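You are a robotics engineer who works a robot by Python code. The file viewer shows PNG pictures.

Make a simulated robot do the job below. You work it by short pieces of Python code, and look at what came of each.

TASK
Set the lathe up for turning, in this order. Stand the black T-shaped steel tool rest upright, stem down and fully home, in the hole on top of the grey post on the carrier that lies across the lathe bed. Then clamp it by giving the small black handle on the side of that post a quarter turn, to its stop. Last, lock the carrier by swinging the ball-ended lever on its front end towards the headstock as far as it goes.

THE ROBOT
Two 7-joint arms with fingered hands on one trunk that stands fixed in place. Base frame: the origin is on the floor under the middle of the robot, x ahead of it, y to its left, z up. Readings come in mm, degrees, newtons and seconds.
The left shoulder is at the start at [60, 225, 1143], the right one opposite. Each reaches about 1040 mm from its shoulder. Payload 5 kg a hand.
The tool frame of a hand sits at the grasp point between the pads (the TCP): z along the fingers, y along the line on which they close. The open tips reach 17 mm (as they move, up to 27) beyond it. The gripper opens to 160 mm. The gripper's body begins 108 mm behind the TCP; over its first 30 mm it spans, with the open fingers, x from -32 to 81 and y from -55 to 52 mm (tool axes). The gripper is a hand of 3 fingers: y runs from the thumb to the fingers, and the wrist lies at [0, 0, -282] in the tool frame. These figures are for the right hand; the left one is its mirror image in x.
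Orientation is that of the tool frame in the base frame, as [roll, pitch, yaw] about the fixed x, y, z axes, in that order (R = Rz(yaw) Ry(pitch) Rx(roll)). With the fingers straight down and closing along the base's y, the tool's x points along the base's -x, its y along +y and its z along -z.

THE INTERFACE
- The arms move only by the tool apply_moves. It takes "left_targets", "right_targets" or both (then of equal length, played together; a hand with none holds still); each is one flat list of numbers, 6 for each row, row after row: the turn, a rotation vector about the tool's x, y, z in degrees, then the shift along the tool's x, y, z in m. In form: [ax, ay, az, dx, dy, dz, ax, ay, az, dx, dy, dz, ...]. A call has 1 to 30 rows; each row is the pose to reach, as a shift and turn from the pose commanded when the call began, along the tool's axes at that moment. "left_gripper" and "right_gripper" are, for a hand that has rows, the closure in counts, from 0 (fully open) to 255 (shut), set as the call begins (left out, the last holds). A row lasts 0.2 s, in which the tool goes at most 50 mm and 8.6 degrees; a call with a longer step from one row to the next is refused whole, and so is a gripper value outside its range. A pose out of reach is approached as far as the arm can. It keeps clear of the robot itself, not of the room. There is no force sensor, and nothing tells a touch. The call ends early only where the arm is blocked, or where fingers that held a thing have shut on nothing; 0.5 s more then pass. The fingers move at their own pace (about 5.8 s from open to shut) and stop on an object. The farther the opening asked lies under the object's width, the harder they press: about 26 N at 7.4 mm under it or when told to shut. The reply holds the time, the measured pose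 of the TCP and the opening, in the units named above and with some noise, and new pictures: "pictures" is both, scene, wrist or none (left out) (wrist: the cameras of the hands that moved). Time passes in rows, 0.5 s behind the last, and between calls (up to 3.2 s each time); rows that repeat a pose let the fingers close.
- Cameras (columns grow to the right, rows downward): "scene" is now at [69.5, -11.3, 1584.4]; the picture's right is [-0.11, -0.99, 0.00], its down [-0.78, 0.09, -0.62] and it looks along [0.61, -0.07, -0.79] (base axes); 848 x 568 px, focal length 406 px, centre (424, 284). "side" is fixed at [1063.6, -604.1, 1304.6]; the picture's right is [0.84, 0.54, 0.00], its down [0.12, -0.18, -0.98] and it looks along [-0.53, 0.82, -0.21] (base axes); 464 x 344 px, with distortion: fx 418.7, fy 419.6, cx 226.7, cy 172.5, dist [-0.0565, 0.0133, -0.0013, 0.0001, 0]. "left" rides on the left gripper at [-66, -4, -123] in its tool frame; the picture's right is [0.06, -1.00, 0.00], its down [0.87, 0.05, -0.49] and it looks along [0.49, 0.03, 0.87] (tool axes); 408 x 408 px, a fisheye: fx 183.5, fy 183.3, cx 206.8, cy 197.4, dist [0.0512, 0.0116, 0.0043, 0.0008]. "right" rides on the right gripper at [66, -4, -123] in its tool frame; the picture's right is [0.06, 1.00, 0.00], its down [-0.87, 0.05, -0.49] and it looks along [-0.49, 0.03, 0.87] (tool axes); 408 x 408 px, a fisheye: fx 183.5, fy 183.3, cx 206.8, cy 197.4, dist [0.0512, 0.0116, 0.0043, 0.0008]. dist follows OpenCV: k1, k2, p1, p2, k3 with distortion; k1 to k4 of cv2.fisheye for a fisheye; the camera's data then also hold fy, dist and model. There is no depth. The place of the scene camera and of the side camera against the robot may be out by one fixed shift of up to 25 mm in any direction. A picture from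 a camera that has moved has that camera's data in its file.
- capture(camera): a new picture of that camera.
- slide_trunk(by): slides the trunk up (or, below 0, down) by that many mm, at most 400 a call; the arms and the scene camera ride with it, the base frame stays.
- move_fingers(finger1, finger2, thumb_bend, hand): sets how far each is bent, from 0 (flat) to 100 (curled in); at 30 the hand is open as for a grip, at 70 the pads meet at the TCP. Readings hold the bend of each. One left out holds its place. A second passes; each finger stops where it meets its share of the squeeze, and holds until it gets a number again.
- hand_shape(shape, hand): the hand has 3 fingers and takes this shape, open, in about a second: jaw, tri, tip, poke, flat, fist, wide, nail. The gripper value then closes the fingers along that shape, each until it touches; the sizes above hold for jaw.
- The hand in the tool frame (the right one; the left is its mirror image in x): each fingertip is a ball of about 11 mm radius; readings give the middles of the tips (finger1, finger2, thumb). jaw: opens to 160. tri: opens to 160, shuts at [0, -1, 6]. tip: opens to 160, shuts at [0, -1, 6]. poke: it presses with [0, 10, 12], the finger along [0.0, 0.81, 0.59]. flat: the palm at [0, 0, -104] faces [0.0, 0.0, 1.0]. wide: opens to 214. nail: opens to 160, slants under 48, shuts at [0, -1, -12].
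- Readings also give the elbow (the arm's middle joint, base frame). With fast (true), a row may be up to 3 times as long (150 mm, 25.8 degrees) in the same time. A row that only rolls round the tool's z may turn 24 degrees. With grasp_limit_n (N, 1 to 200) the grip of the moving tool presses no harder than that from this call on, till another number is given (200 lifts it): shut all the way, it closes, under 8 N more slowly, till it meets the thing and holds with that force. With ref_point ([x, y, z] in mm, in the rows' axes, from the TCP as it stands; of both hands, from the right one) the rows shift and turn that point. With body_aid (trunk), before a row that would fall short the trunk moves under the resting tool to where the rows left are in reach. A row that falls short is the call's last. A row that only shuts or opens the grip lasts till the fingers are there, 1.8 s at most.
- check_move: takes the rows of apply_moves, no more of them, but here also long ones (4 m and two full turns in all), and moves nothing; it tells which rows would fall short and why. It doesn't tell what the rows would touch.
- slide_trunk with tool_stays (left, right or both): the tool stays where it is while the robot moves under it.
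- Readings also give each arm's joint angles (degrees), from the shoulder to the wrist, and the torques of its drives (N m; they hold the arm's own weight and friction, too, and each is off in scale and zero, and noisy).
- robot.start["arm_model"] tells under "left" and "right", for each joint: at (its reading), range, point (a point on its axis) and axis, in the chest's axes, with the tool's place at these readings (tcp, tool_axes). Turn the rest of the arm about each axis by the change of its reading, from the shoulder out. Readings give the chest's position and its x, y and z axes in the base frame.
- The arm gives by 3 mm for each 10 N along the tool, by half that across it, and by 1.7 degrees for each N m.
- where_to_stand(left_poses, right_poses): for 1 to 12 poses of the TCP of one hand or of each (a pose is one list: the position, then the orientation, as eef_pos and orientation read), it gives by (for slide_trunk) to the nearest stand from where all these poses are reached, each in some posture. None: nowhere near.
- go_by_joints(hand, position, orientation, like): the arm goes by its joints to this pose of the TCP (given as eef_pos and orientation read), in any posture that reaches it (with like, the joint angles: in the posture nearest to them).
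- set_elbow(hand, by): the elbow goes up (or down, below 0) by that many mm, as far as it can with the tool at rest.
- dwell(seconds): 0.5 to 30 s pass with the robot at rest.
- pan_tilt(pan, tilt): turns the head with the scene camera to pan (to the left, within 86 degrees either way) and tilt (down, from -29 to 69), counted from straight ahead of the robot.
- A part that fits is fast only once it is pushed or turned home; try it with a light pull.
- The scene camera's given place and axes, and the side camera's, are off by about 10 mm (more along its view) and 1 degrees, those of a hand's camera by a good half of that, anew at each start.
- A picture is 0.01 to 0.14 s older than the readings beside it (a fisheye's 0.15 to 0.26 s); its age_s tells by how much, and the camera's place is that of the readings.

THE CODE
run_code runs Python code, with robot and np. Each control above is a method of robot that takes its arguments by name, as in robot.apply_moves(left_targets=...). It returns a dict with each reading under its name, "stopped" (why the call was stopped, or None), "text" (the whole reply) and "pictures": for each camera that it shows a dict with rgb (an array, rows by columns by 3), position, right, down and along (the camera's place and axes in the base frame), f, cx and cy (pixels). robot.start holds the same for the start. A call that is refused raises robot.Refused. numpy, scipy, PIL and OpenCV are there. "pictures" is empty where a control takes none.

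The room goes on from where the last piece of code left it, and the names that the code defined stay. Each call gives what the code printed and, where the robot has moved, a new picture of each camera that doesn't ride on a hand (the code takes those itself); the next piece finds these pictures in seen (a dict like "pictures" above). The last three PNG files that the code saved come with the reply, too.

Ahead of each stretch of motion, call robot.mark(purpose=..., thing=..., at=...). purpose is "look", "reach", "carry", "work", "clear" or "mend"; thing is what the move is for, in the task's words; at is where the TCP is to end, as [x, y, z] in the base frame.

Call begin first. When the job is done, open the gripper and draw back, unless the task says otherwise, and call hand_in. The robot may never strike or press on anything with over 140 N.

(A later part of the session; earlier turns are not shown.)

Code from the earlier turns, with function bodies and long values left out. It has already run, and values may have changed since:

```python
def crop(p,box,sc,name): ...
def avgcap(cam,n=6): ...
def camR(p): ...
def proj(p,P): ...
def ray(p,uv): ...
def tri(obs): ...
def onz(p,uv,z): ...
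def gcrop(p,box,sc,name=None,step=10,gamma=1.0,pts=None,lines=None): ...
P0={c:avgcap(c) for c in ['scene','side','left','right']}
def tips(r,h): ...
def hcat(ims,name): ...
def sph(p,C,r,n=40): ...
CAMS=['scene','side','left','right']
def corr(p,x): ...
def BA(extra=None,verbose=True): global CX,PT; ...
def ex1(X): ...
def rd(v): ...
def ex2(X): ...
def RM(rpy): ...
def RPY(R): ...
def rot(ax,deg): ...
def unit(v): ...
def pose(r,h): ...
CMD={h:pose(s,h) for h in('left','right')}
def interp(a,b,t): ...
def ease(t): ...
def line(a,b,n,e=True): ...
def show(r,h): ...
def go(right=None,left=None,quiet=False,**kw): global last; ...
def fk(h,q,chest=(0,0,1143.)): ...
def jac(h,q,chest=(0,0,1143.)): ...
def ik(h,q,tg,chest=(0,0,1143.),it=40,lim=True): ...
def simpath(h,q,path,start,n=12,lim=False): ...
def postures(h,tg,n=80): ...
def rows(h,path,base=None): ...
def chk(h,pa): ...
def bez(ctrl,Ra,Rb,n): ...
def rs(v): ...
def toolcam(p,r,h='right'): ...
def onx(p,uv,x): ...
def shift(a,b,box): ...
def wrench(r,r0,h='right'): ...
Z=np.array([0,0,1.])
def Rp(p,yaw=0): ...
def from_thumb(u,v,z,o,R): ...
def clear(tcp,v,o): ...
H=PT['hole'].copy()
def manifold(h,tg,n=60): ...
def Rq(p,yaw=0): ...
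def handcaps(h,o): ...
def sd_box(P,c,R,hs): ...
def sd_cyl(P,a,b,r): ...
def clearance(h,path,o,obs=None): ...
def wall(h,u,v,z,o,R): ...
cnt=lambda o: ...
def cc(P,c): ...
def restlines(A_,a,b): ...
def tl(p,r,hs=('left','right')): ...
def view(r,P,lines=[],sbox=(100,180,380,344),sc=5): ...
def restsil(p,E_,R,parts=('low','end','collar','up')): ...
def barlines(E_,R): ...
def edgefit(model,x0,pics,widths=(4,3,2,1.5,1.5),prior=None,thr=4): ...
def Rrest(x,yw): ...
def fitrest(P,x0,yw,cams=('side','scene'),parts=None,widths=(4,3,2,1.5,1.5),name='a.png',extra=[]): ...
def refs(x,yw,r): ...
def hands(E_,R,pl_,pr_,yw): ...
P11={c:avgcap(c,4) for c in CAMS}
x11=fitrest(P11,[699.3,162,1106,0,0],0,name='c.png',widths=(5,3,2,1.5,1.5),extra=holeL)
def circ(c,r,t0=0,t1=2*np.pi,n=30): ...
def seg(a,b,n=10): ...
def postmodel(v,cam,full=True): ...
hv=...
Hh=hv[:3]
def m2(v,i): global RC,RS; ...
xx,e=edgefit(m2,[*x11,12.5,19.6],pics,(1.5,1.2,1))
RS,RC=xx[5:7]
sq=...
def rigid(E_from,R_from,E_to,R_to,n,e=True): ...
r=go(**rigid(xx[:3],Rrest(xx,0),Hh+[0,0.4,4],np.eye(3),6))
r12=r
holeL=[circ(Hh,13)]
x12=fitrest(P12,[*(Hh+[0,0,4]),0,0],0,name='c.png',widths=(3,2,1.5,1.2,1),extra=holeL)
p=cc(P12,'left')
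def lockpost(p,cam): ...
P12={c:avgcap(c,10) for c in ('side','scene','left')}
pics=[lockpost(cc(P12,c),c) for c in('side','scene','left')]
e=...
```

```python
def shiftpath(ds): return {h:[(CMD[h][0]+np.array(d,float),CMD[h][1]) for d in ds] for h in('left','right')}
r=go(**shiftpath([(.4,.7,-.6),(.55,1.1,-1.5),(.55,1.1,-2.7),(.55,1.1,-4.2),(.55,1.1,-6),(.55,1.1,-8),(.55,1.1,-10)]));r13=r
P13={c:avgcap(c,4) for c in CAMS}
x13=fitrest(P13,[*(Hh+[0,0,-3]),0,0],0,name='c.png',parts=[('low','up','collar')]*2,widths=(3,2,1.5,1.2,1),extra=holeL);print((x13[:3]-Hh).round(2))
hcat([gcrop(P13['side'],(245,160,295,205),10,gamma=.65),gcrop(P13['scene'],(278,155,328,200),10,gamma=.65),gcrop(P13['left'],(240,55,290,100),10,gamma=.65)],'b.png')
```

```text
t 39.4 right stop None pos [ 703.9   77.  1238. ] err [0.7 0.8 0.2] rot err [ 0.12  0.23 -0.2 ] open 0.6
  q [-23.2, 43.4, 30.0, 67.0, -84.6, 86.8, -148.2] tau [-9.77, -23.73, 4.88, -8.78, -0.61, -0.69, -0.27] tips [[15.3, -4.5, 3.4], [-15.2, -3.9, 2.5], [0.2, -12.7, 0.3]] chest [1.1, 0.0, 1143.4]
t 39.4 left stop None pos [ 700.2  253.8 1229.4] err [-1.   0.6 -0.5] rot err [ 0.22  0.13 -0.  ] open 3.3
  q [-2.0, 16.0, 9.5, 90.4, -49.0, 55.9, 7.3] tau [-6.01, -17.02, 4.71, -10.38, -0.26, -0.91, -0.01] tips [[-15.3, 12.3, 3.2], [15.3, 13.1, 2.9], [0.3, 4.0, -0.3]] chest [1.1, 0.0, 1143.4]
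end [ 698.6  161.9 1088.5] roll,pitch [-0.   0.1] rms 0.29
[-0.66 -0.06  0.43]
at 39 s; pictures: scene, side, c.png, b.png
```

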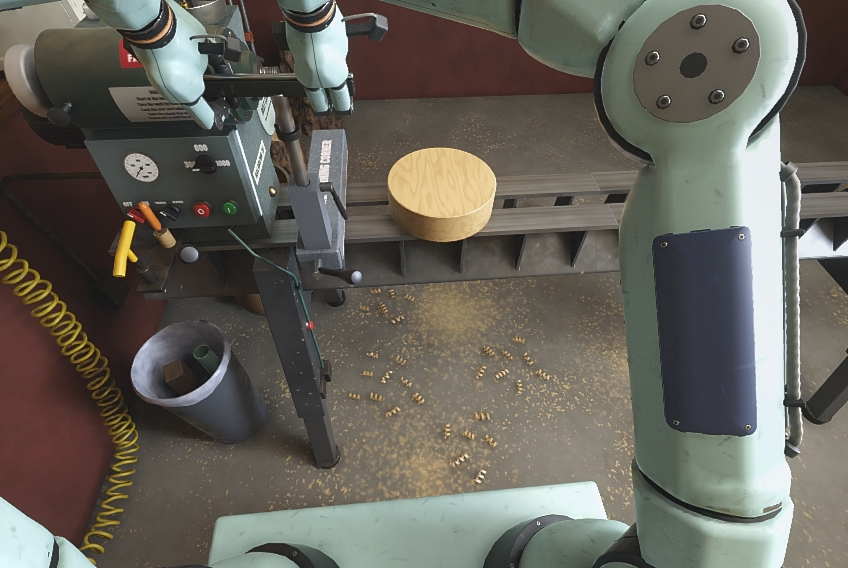

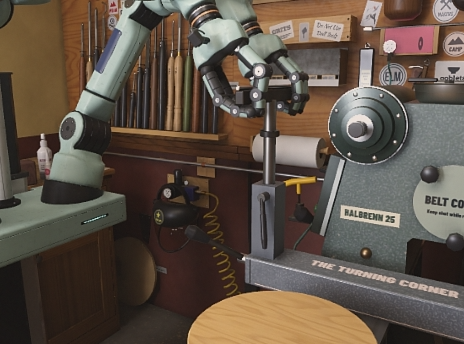

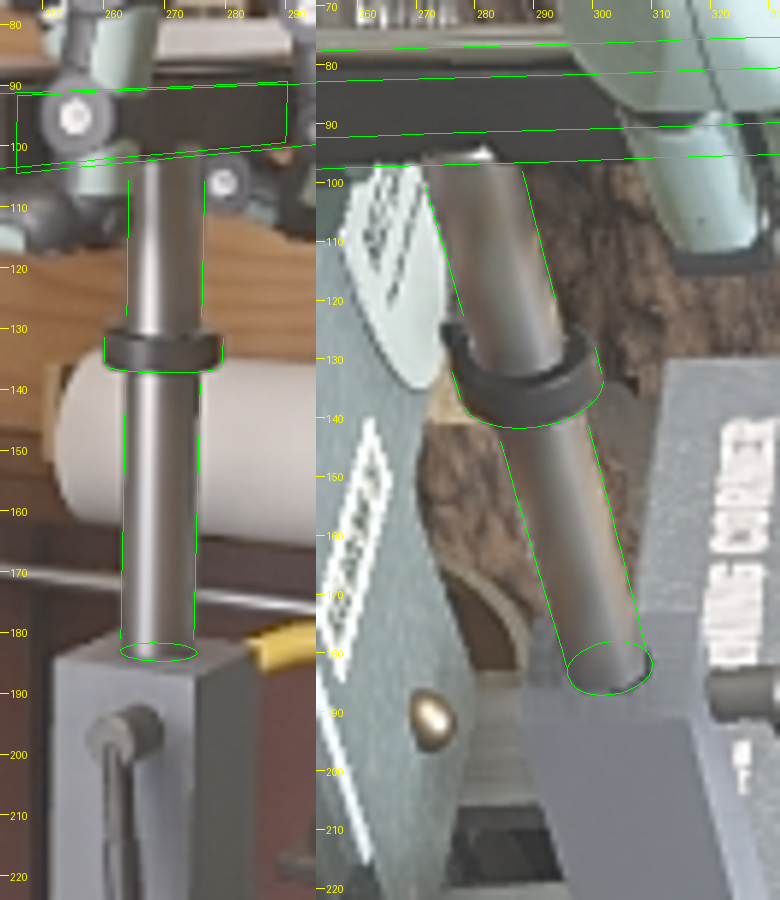

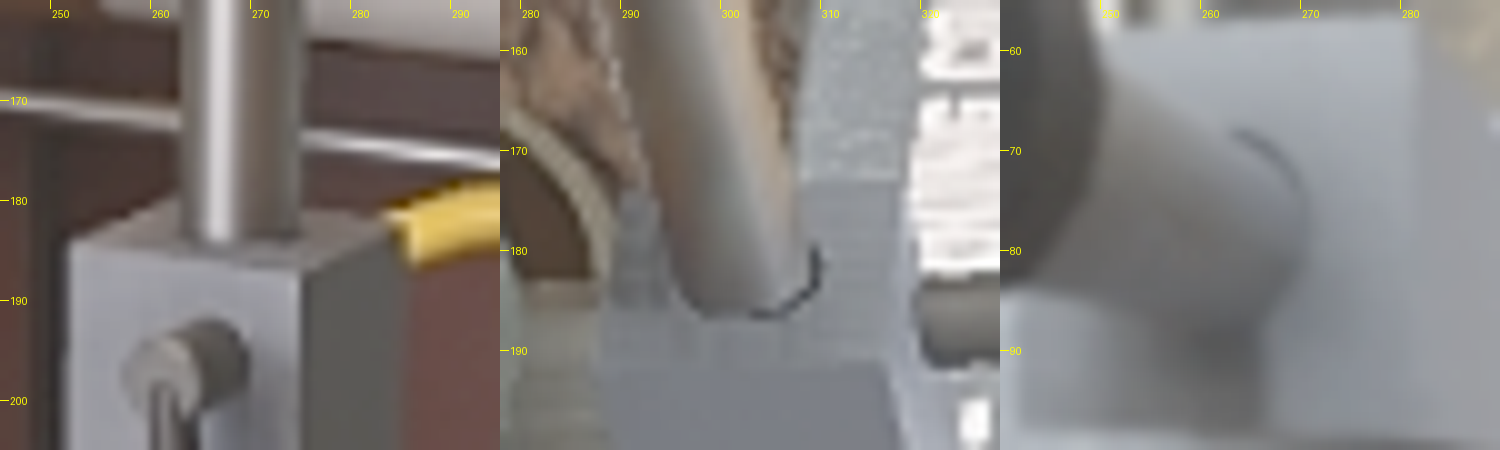

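```python
BASE={h:CMD[h] for h in CMD}   # hands 6.4 mm under the touch level, rest upright
def lean(deg,dirv,d):
    dirv=unit(dirv);D=rot(np.cross(Z,dirv),deg) if deg else np.eye(3);c=Hh+[0,0,-6.4]
    return {h:(c+D@(BASE[h][0]-c)+np.array(d,float),D@BASE[h][1]) for h in BASE}
def goseq(seq,**kw): return go(left=[q['left'] for q in seq],right=[q['right'] for q in seq],**kw)
dv=[.64,-.77,0]
seq=[lean(0,dv,(0,0,2.5)),lean(.2,dv,(0,0,4.4)),lean(.9,dv,(0,0,4.6)),lean(1.7,dv,(0,0,4.7)),lean(2.4,dv,(.4,-.5,4.8)),lean(2.5,dv,(1,-1.5,4.9)),lean(2.5,dv,(1.5,-2.4,4.9)),lean(2.5,dv,(2,-3.2,4.7)),lean(2.4,dv,(2,-3.2,3.5)),lean(2.2,dv,(1.7,-2.8,1.5))]
r=goseq(seq);r14=r
P14={c:avgcap(c,4) for c in CAMS}
x14=fitrest(P14,[*(Hh+[0,0,-2]),1.7,1.4],0,name='c.png',parts=[('low','up','collar')]*2,widths=(3,2,1.5,1.2,1),extra=holeL);print((x14[:3]-Hh).round(2))
hcat([gcrop(P14['side'],(245,160,295,205),10,gamma=.65),gcrop(P14['scene'],(278,155,328,200),10,gamma=.65),gcrop(P14['left'],(240,55,290,100),10,gamma=.65)],'b.png')
```

```text
t 40.8 right stop stopped in row 6 (left hand): the held thing left the tool; the commanded pose is now the measured one pos [ 708.3   72.5 1236.8] err [-0.4  3.7  0.3] rot err [-0.07 -0.07 -0.1 ] open 0.6
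  q [-21.7, 43.3, 30.7, 66.3, -82.9, 86.2, -149.3] tau [-9.77, -26.97, 5.64, -10.83, -1.15, -1.14, -0.36] tips [[15.3, -4.5, 3.4], [-15.2, -3.9, 2.5], [0.2, -12.7, 0.3]] chest [1.5, 0.0, 1143.3]
t 40.8 left stop stopped in row 6 (left hand): the held thing left the tool; the commanded pose is now the measured one pos [ 706.5  247.4 1236.7] err [-0.   1.4  2.7] rot err [0.03 0.03 0.1 ] open 0.1
  q [-4.0, 17.6, 9.3, 87.0, -51.4, 60.8, 6.0] tau [-6.78, -17.23, 4.47, -10.41, -0.37, -0.76, -0.01] tips [[-15.1, 6.5, 5.2], [14.9, 7.9, 4.6], [-0.4, -1.7, 2.2]] chest [1.5, 0.0, 1143.3]
t: 40.8
left_eef_pos: [706.5, 247.4, 1236.7]
left_orientation: [148.8, -1.0, 90.1]
left_opening: 0.1
left_shape: jaw
left_bend: [71.0, 71.0, 70.0]
left_fingertips: [[-15.1, 6.5, 5.2], [14.9, 7.9, 4.6], [-0.4, -1.7, 2.2]]
left_joint angles: [-4.0, 17.6, 9.3, 87.0, -51.4, 60.8, 6.0]
left_joint torques: [-6.78, -17.23, 4.47, -10.41, -0.37, -0.76, -0.01]
left_elbow: [216.8, 336.7, 1499.2]
right_eef_pos: [708.3, 72.5, 1236.8]
right_orientation: [-149.7, 0.9, -90.1]
right_opening: 0.6
right_shape: jaw
right_bend: [75.0, 75.0, 67.0]
right_fingertips: [[15.3, -4.5, 3.4], [-15.2, -3.9, 2.5], [0.2, -12.7, 0.3]]
right_joint angles: [-21.7, 43.3, 30.7, 66.3, -82.9, 86.2, -149.3]
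right_joint torques: [-9.77, -26.97, 5.64, -10.83, -1.15, -1.14, -0.36]
right_elbow: [330.3, -195.5, 1439.9]
left joints allow a turn about the tool's z of: [180.0, -170.0]
right joints allow a turn about the tool's z of: [320.0, -20.0]
trunk travel left (down, up): [-531.0, 59.0]
chest position: [1.5, 0.0, 1143.3]
chest axes: [[1.0, 0.0001, -0.0005], [-0.0001, 1.0, 0.0], [0.0005, 0.0, 1.0]]
head pan, tilt: [-6.5, 51.8]
stopped in row 6 (left hand): the held thing left the tool; the commanded pose is now the measured one
end [ 699.2  161.7 1088. ] roll,pitch [1.5 1. ] rms 0.26
[-0.11 -0.26 -0.06]
at 41 s; pictures: scene, side, c.png, b.png
```

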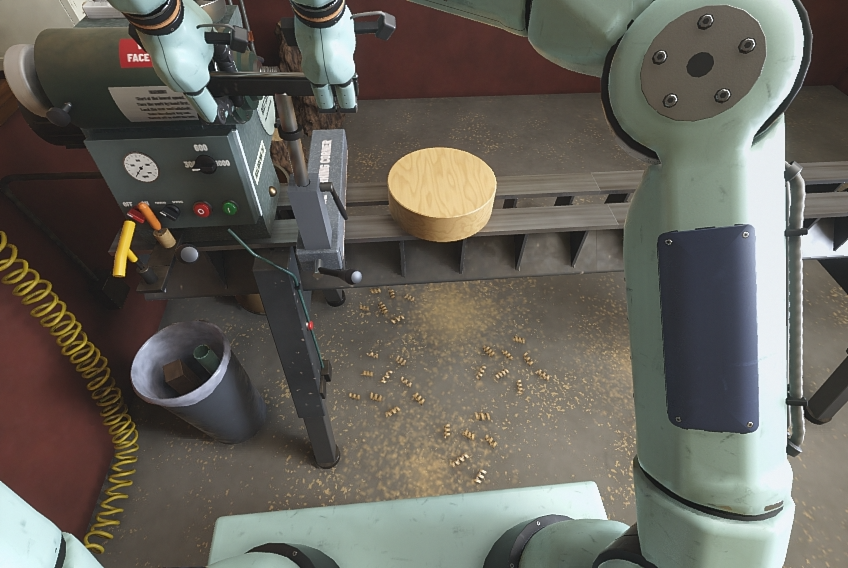

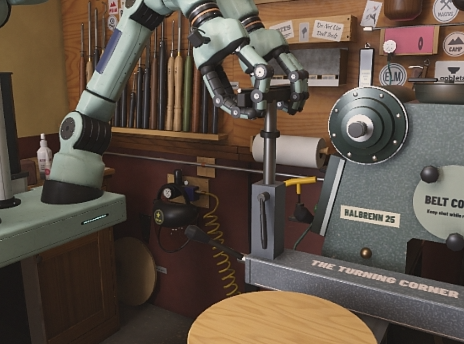

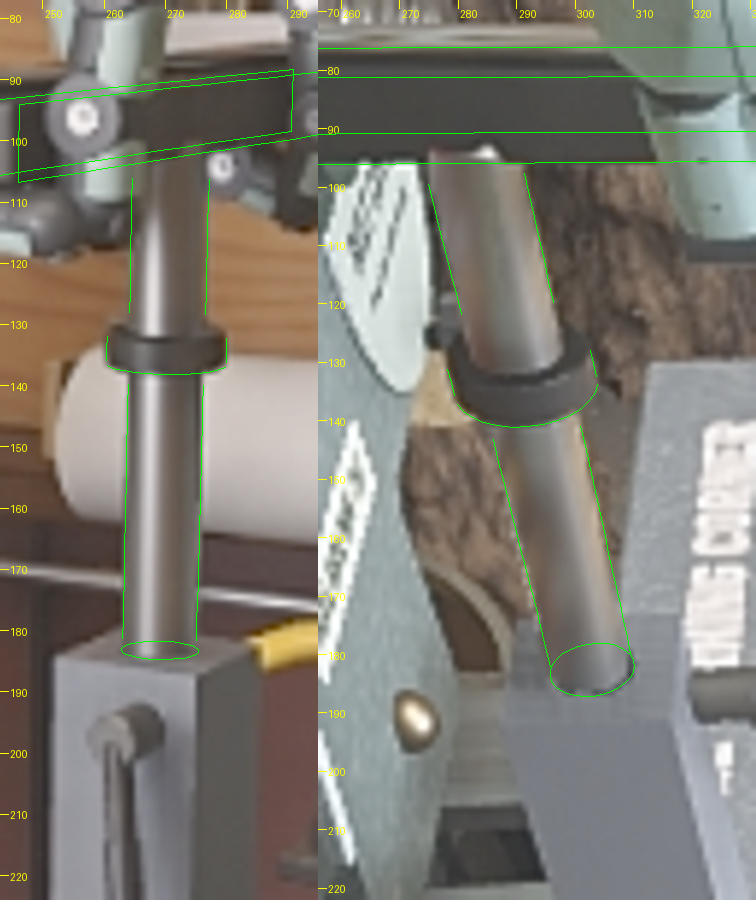

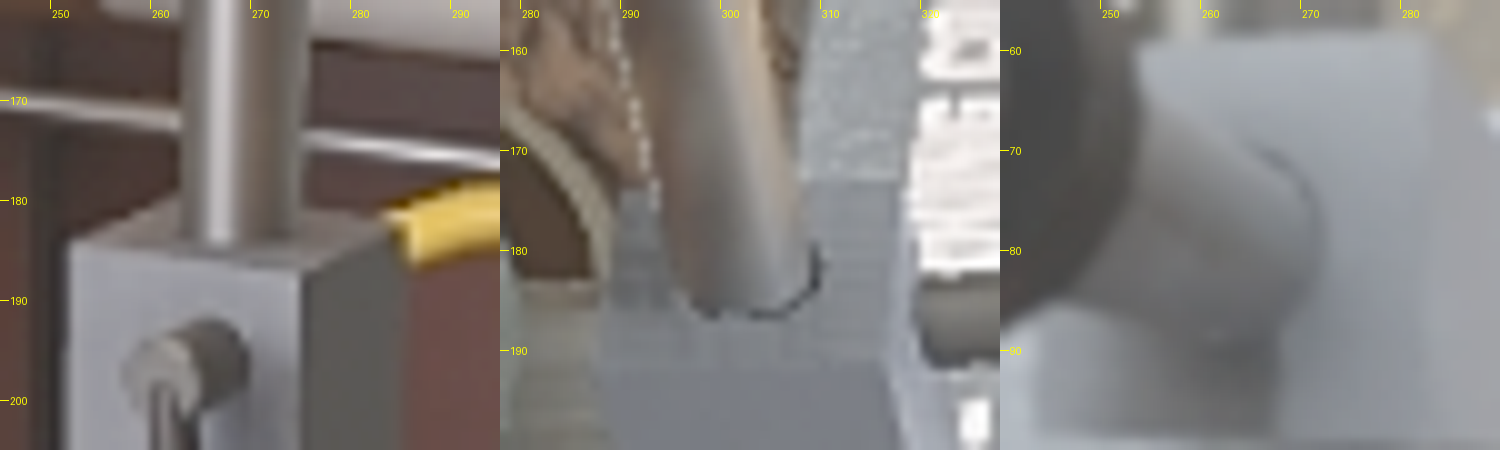

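```python
for h in CMD: CMD[h]=pose(r14,h)
P14={c:avgcap(c,6) for c in CAMS}
view(r14,P14,sbox=(200,40,320,200),sc=7)
hcat([gcrop(P['left'],(100,130,260,280),4,gamma=.55,step=20) for P in(P12,P13,P14)],'c.png')
for rr in(r12,r13,r14): print(wrench(rr,r13,'left'),wrench(rr,r13,'right'))
```

```text
[-1.33  1.92 -7.7  -0.42 -0.62 -0.25] [-2.72 -2.38 -9.09  0.45 -0.93  0.24]
[0. 0. 0. 0. 0. 0.] [0. 0. 0. 0. 0. 0.]
[ 0.23  1.42 -0.94 -0.76 -0.22 -0.57] [-1.31  1.25 -4.93 -0.35 -0.46 -0.33]
at 41 s; pictures: a.png, b.png, c.png
```

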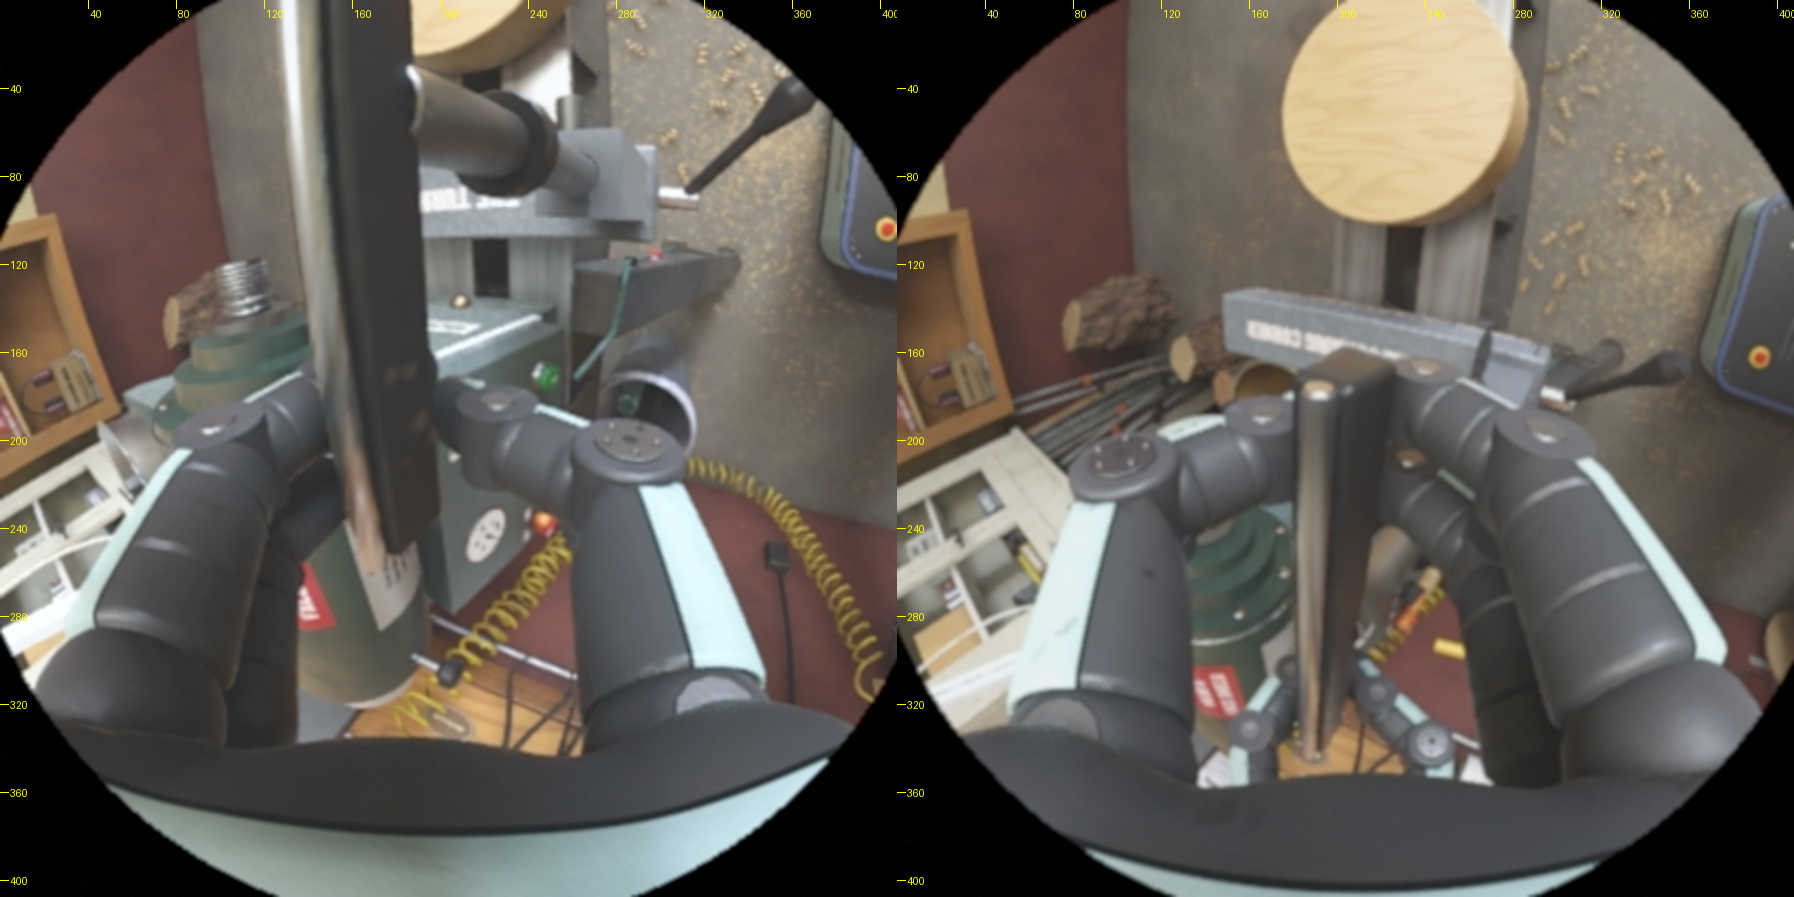

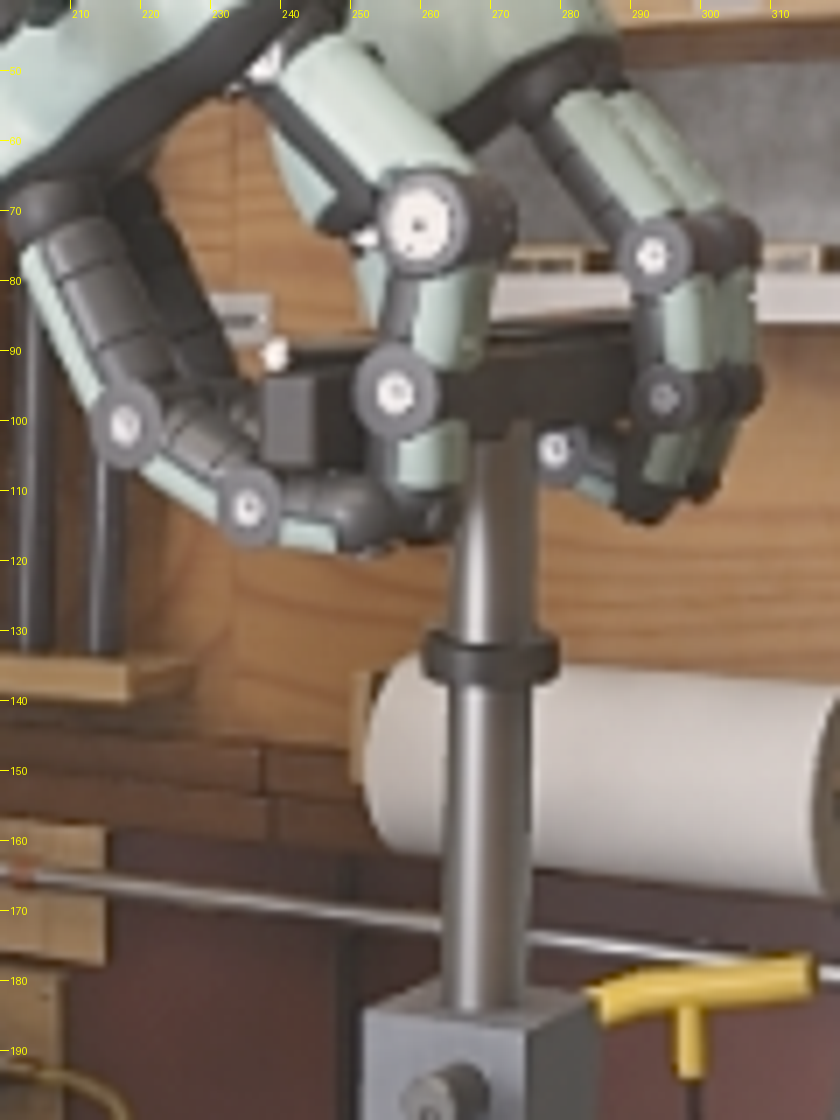

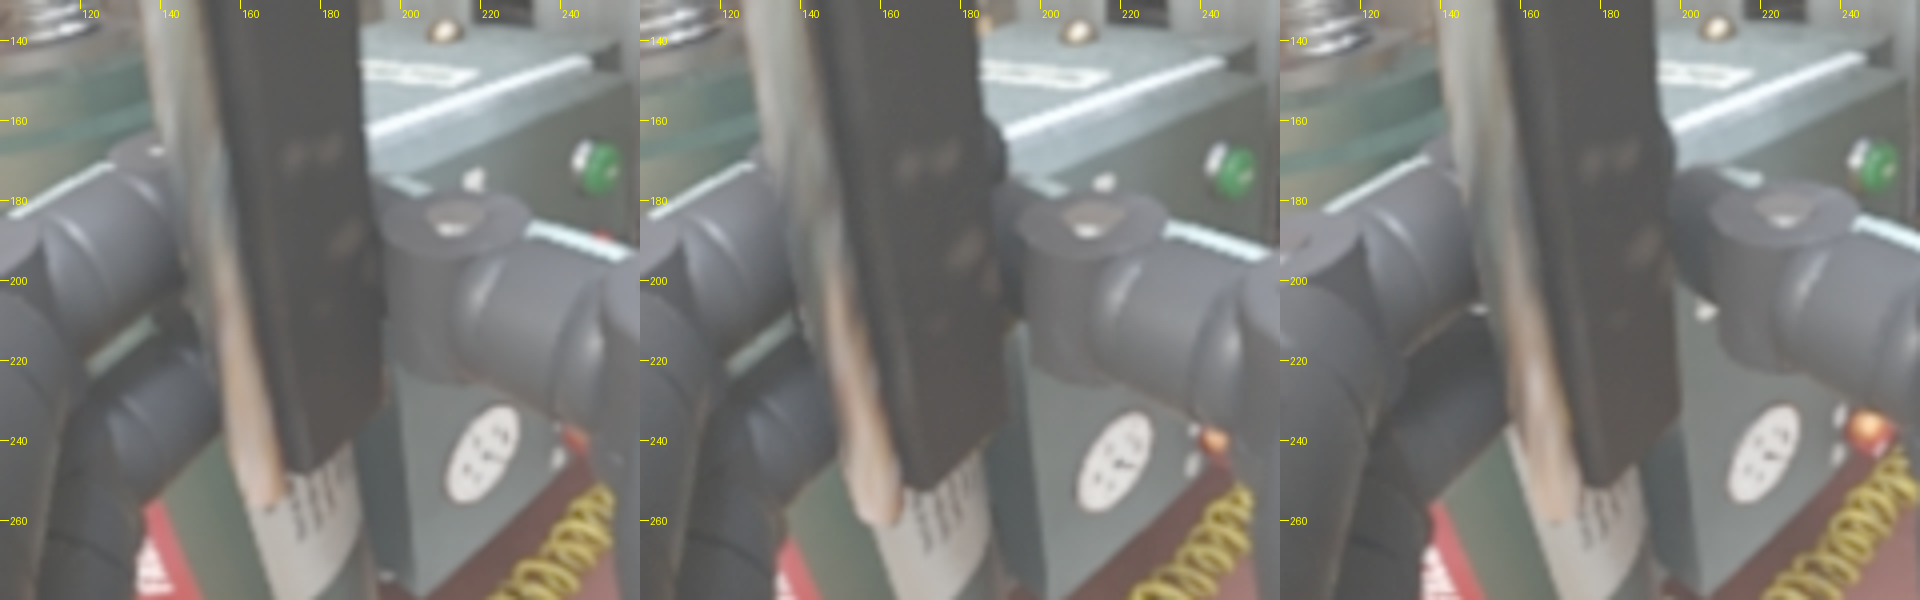

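```python
def rel(h,ds): return [(CMD[h][0]+np.array(d,float),CMD[h][1]) for d in ds]
r=go(right=rel('right',[(.2,-.5,.5),(.4,-1,1),(.6,-1.5,1.4),(.7,-1.9,1.5)]),left=rel('left',[(.6,-.4,.6),(1.2,-.8,1.2),(1.8,-1.2,1.8),(2.2,-1.5,2.2)]));r15=r
def look(x0,parts=('low','up','collar')):
    global PP
    PP={c:avgcap(c,5) for c in CAMS}
    x=fitrest(PP,x0,0,name='c.png',parts=[parts]*2,widths=(3,2,1.5,1.2,1),extra=holeL);print((x[:3]-Hh).round(2))
    q=proj(cc(PP,'left'),Hh)[0].astype(int)
    hcat([gcrop(PP['side'],(245,160,295,205),10,gamma=.65),gcrop(PP['scene'],(278,155,328,200),10,gamma=.65),gcrop(PP['left'],(q[0]-23,q[1]-23,q[0]+27,q[1]+22),10,gamma=.65)],'b.png')
    print(wrench(last,r13,'left'),wrench(last,r13,'right'));return x
x15=look(x14)
```

```text
t 42.1 right stop None pos [ 709.3   71.1 1236.9] err [ 0.3  0.5 -1.4] rot err [0. 0. 0.] open 0.6
  q [-21.6, 43.3, 30.6, 66.3, -82.8, 86.1, -149.4] tau [-9.66, -28.01, 5.43, -10.66, -1.41, -1.1, -0.27] tips [[15.3, -4.5, 3.4], [-15.2, -3.9, 2.5], [0.2, -12.7, 0.3]] chest [1.5, 0.3, 1143.3]
t 42.1 left stop None pos [ 707.9  245.8 1237.4] err [-0.8 -0.1 -1.5] rot err [0. 0. 0.] open 0.1
  q [-4.2, 17.9, 9.3, 86.3, -51.6, 61.4, 5.8] tau [-6.6, -18.91, 4.84, -10.68, -0.41, -1.04, -0.02] tips [[-15.1, 6.5, 5.2], [14.9, 7.9, 4.6], [-0.2, -0.7, 1.2]] chest [1.5, 0.3, 1143.3]
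end [ 699.3  161.4 1087.9] roll,pitch [1.6 1.4] rms 0.28
[-0.01 -0.55 -0.22]
[ 3.78  0.01 -1.02 -0.22  0.92 -0.15] [ 1.77  3.44 -4.27 -0.64  0.57 -0.37]
at 42 s; pictures: scene, side, c.png, b.png
```

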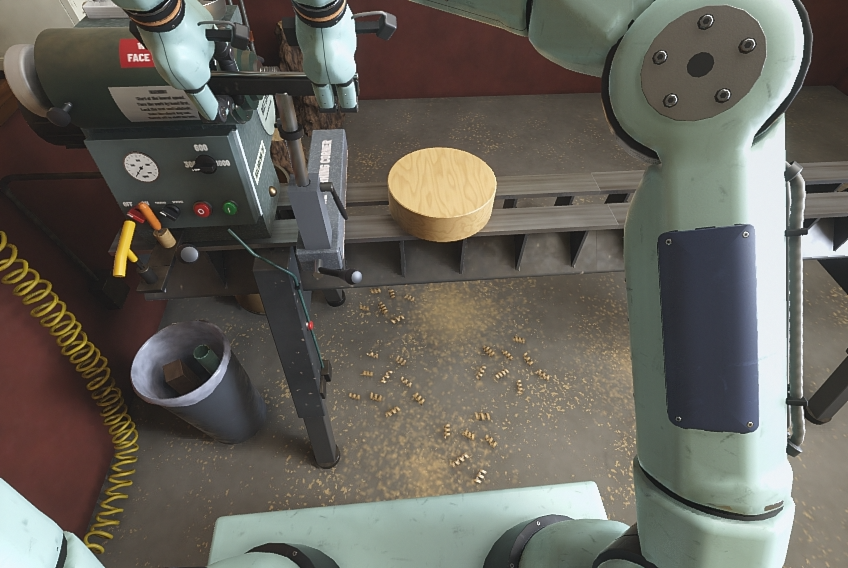

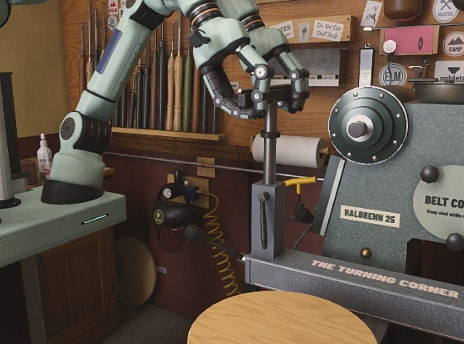

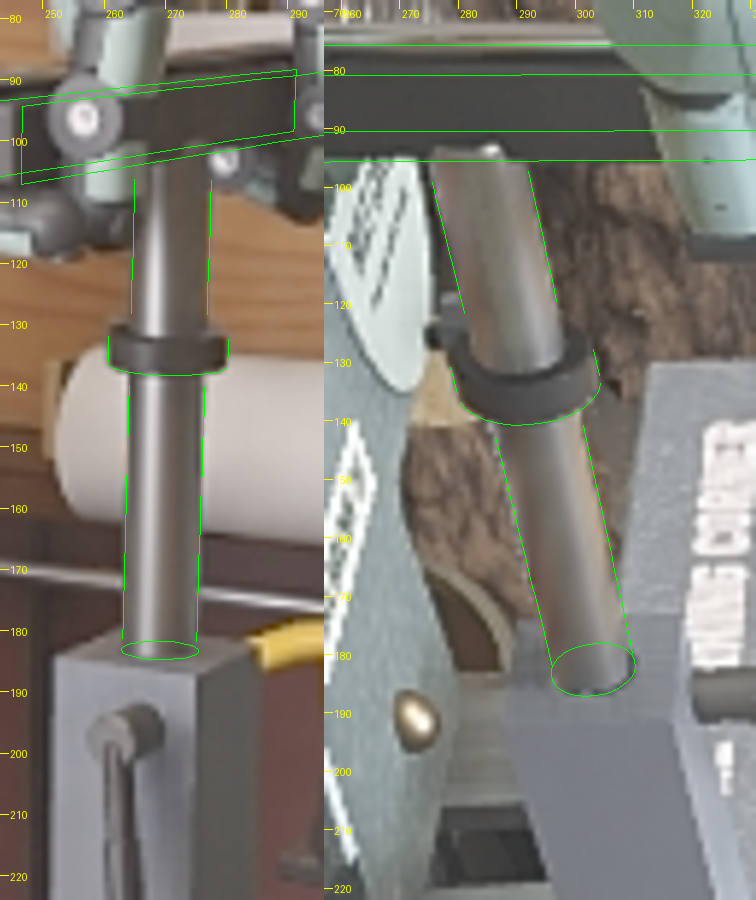

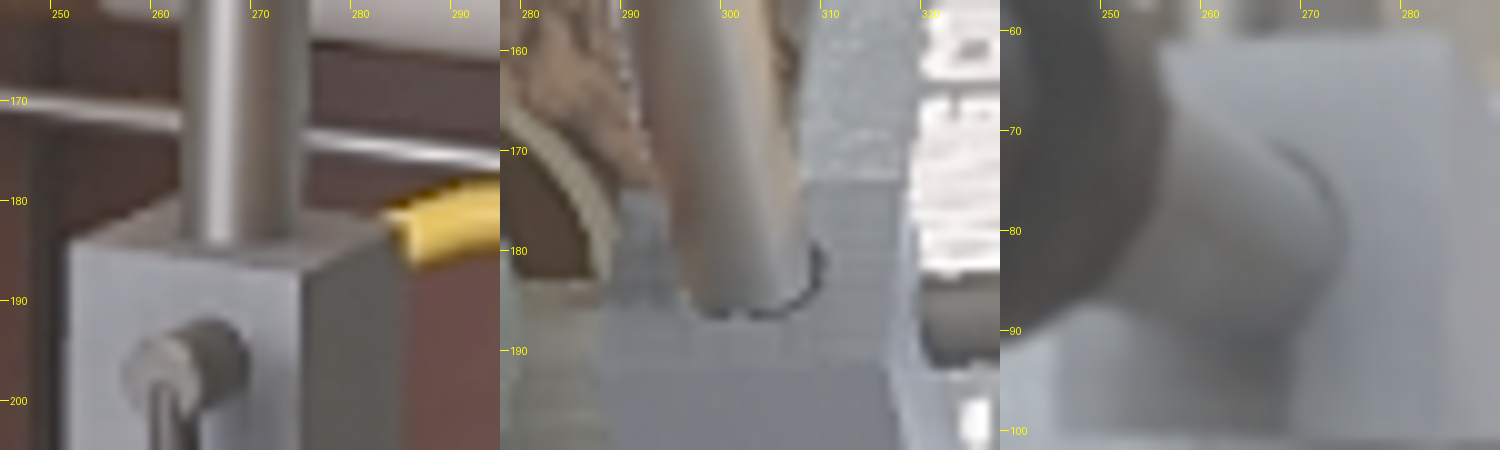

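```python
r=go(right=rel('right',[(0,-.7,.4),(0,-1.4,.7),(0,-2.1,.9),(0,-2.7,.9)]),left=rel('left',[(0,-.7,.3),(0,-1.4,.6),(0,-2.1,.8),(0,-2.7,.8)]));r16=r
x16=look(x15)
```

```text
t 43.9 right stop None pos [ 710.2   67.5 1236.5] err [ 1.2 -0.4 -2.7] rot err [ 0.   0.2 -0.1] open 0.5
  q [-21.2, 43.0, 30.6, 66.8, -82.7, 85.7, -149.2] tau [-9.99, -31.48, 6.07, -12.43, -1.91, -1.63, -0.38] tips [[15.3, -4.5, 3.4], [-15.2, -3.9, 2.5], [0.2, -12.7, 0.3]] chest [0.9, 0.2, 1142.8]
t 43.9 left stop None pos [ 708.9  243.5 1239.3] err [ 0.2  0.3 -0.4] rot err [0. 0. 0.] open 0.1
  q [-4.6, 18.0, 9.2, 86.3, -51.8, 61.5, 6.3] tau [-8.68, -20.31, 6.31, -12.24, -0.37, -1.27, -0.06] tips [[-15.1, 6.5, 5.2], [14.9, 7.9, 4.6], [0.3, -0.9, 1.1]] chest [0.9, 0.2, 1142.8]
end [ 698.9  160.6 1086.7] roll,pitch [2.4 1.8] rms 0.28
[-0.43 -1.33 -1.37]
[ 1.99  2.54 -5.88 -0.75  0.01 -0.47] [ 2.06  5.21 -8.67 -1.01  0.63 -0.72]
at 44 s; pictures: scene, side, c.png, b.png
```

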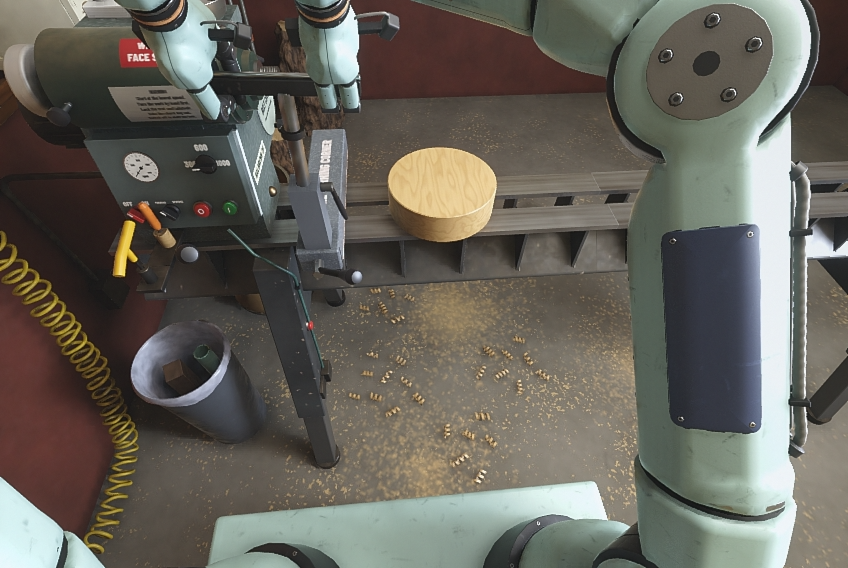

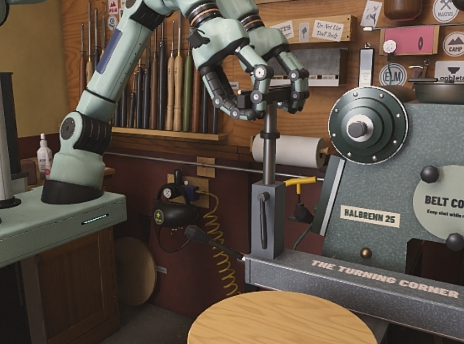

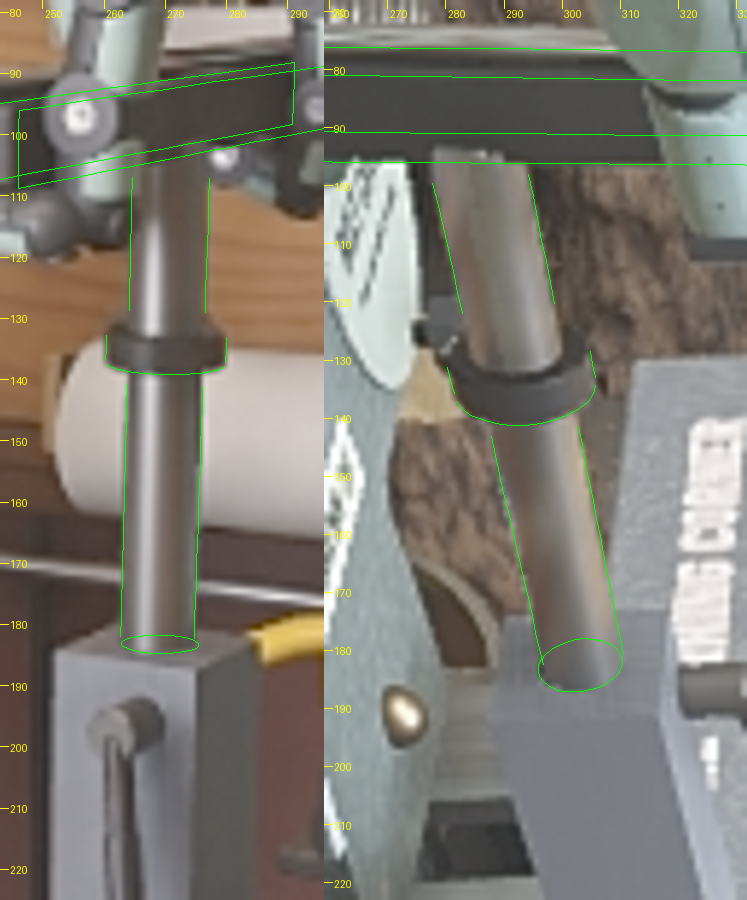

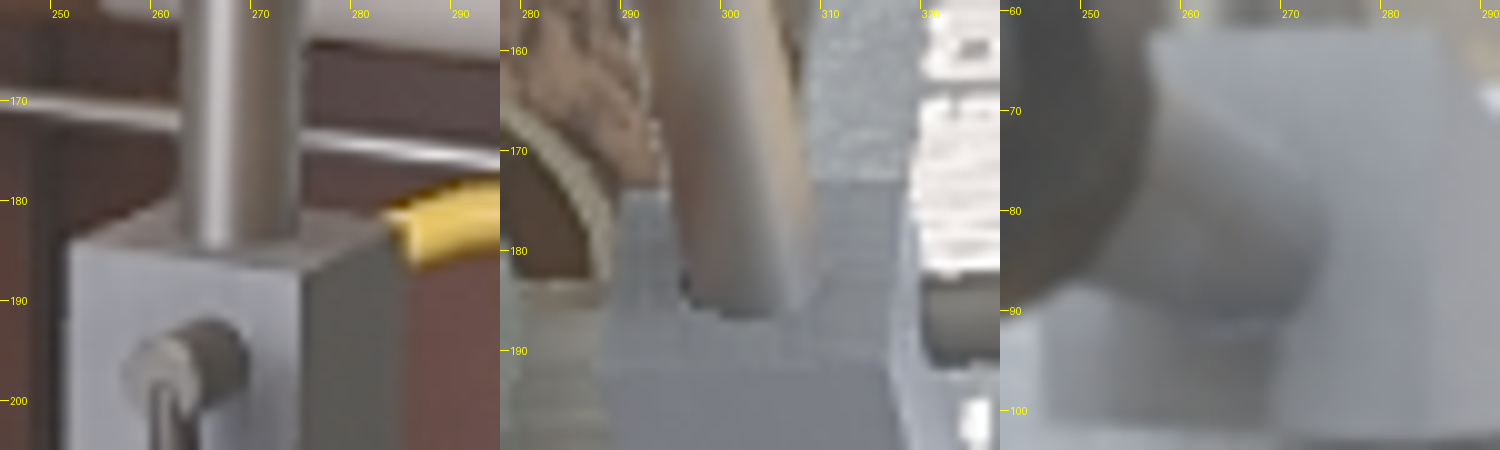

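```python
R16=Rrest(x16,0);E16=x16[:3];seq=[]
for dz,t in [(-1.5,0),(-3.5,.1),(-5.5,.3),(-8,.55),(-11,.8),(-14.5,.95),(-19,1),(-24,1),(-28,1),(-30,1)]:
    R=interp((Z,R16),(Z,np.eye(3)),t)[1];D=R@R16.T;p=E16+[0.1*t,1.4*t,dz]
    seq.append({h:(p+D@(CMD[h][0]-E16),D@CMD[h][1]) for h in CMD})
r=goseq(seq);r17=r
x17=look([*(Hh+[0,0,-31]),0,0],('up','collar'))
```

```text
t 46.2 right stop None pos [ 704.7   73.9 1211.5] err [ 0.4 -1.8 -1.6] rot err [-0.14 -0.11 -0.13] open 0.5
  q [-22.3, 43.2, 29.2, 71.9, -85.3, 82.7, -143.4] tau [-11.47, -29.25, 6.85, -11.75, -1.63, -1.66, -0.29] tips [[15.3, -4.5, 3.4], [-15.2, -3.9, 2.5], [0.2, -12.7, 0.3]] chest [0.7, 0.1, 1142.8]
t 46.2 left stop None pos [ 704.1  249.6 1205. ] err [ 0.1 -1.2 -1.4] rot err [-0.04  0.28 -0.14] open 0.1
  q [-1.4, 16.5, 9.0, 93.4, -48.3, 51.2, 10.2] tau [-8.97, -20.4, 6.89, -12.57, -0.19, -1.79, -0.03] tips [[-15.1, 6.5, 5.2], [14.9, 7.9, 4.6], [0.3, -0.9, 1.1]] chest [0.7, 0.1, 1142.8]
end [ 700.3  158.6 1057.1] roll,pitch [-1.3 -0.7] rms 0.21
[  1.05  -3.36 -30.98]
[ 1.6   2.82 -5.5  -0.42  0.5  -0.33] [ 0.53  0.76 -7.59 -0.48  0.24 -0.34]
at 46 s; pictures: scene, side, c.png, b.png
```

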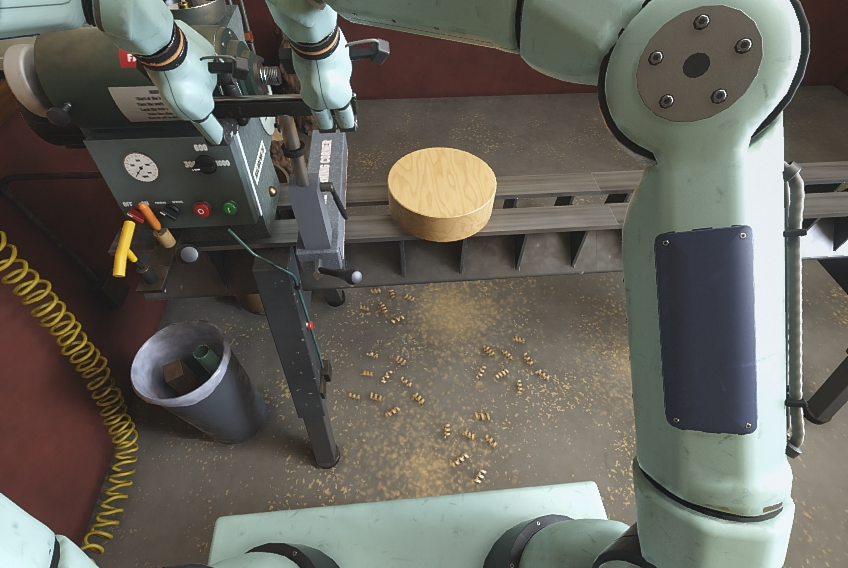

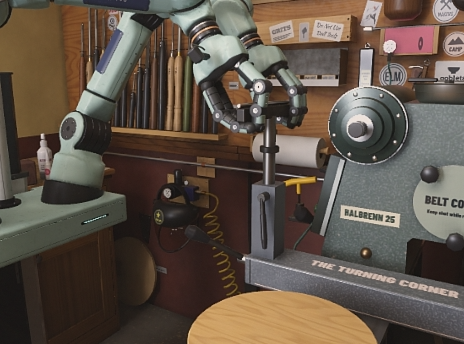

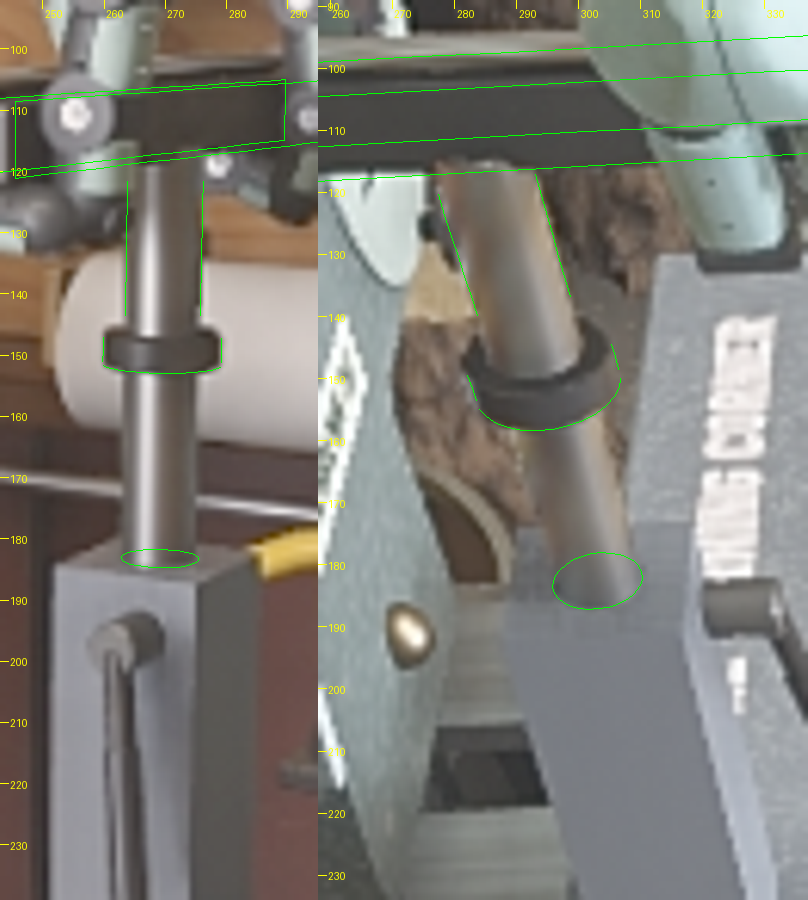

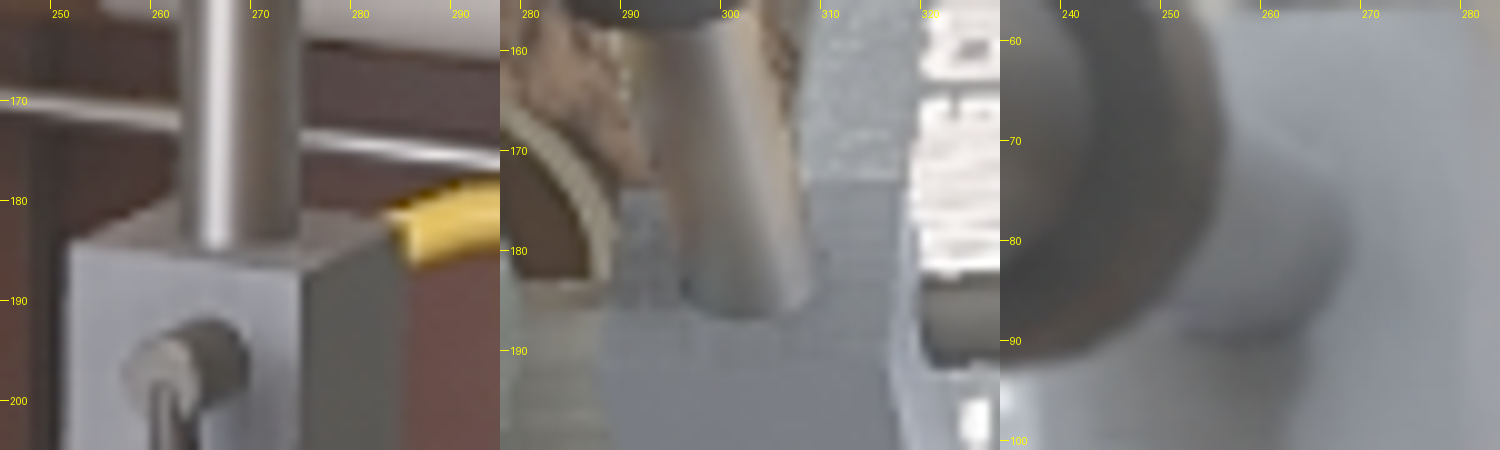

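```python
r=go(**shiftpath([(0,.3*ease(i/11),-67*ease(i/11)) for i in range(1,12)]));r18=r
if r['stopped']:
    for h in CMD: CMD[h]=pose(r,h)
x18=look([*(Hh+[0,0,-97]),0,0],('up','collar'))
view(r,PP,sbox=(180,80,340,290),sc=6);P18=PP
```

```text
t 48.9 right stop None pos [ 705.    75.7 1145.3] err [ 0.7 -0.3 -0.8] rot err [-0.14 -0.11 -0.23] open 0.2
  q [-19.9, 44.8, 28.4, 79.9, -86.7, 74.6, -133.6] tau [-11.24, -26.07, 6.9, -10.35, -0.83, -0.92, -0.32] tips [[15.3, -4.5, 3.4], [-15.2, -3.9, 2.5], [-0.4, -12.5, 1.9]] chest [0.5, -0.1, 1143.0]
t 48.9 left stop None pos [ 702.1  249.8 1140.9] err [-1.9 -1.3  1.5] rot err [-0.04  0.18 -0.04] open 0.1
  q [-0.9, 18.6, 6.5, 100.7, -50.2, 40.2, 18.7] tau [-8.57, -18.32, 6.34, -10.7, 0.0, -1.02, -0.09] tips [[-15.1, 6.5, 5.2], [14.9, 7.9, 4.6], [0.3, -0.9, 1.1]] chest [0.5, -0.1, 1143.0]
end [698.4 163.1 991.7] roll,pitch [0.9 0.1] rms 0.33
[ -0.86   1.16 -96.42]
[ 2.01  3.54 -3.12 -0.72  0.02 -0.49] [-0.67 -1.52 -5.03 -0.05 -0.8  -0.08]
at 49 s; pictures: scene, side, c.png, a.png, b.png
```

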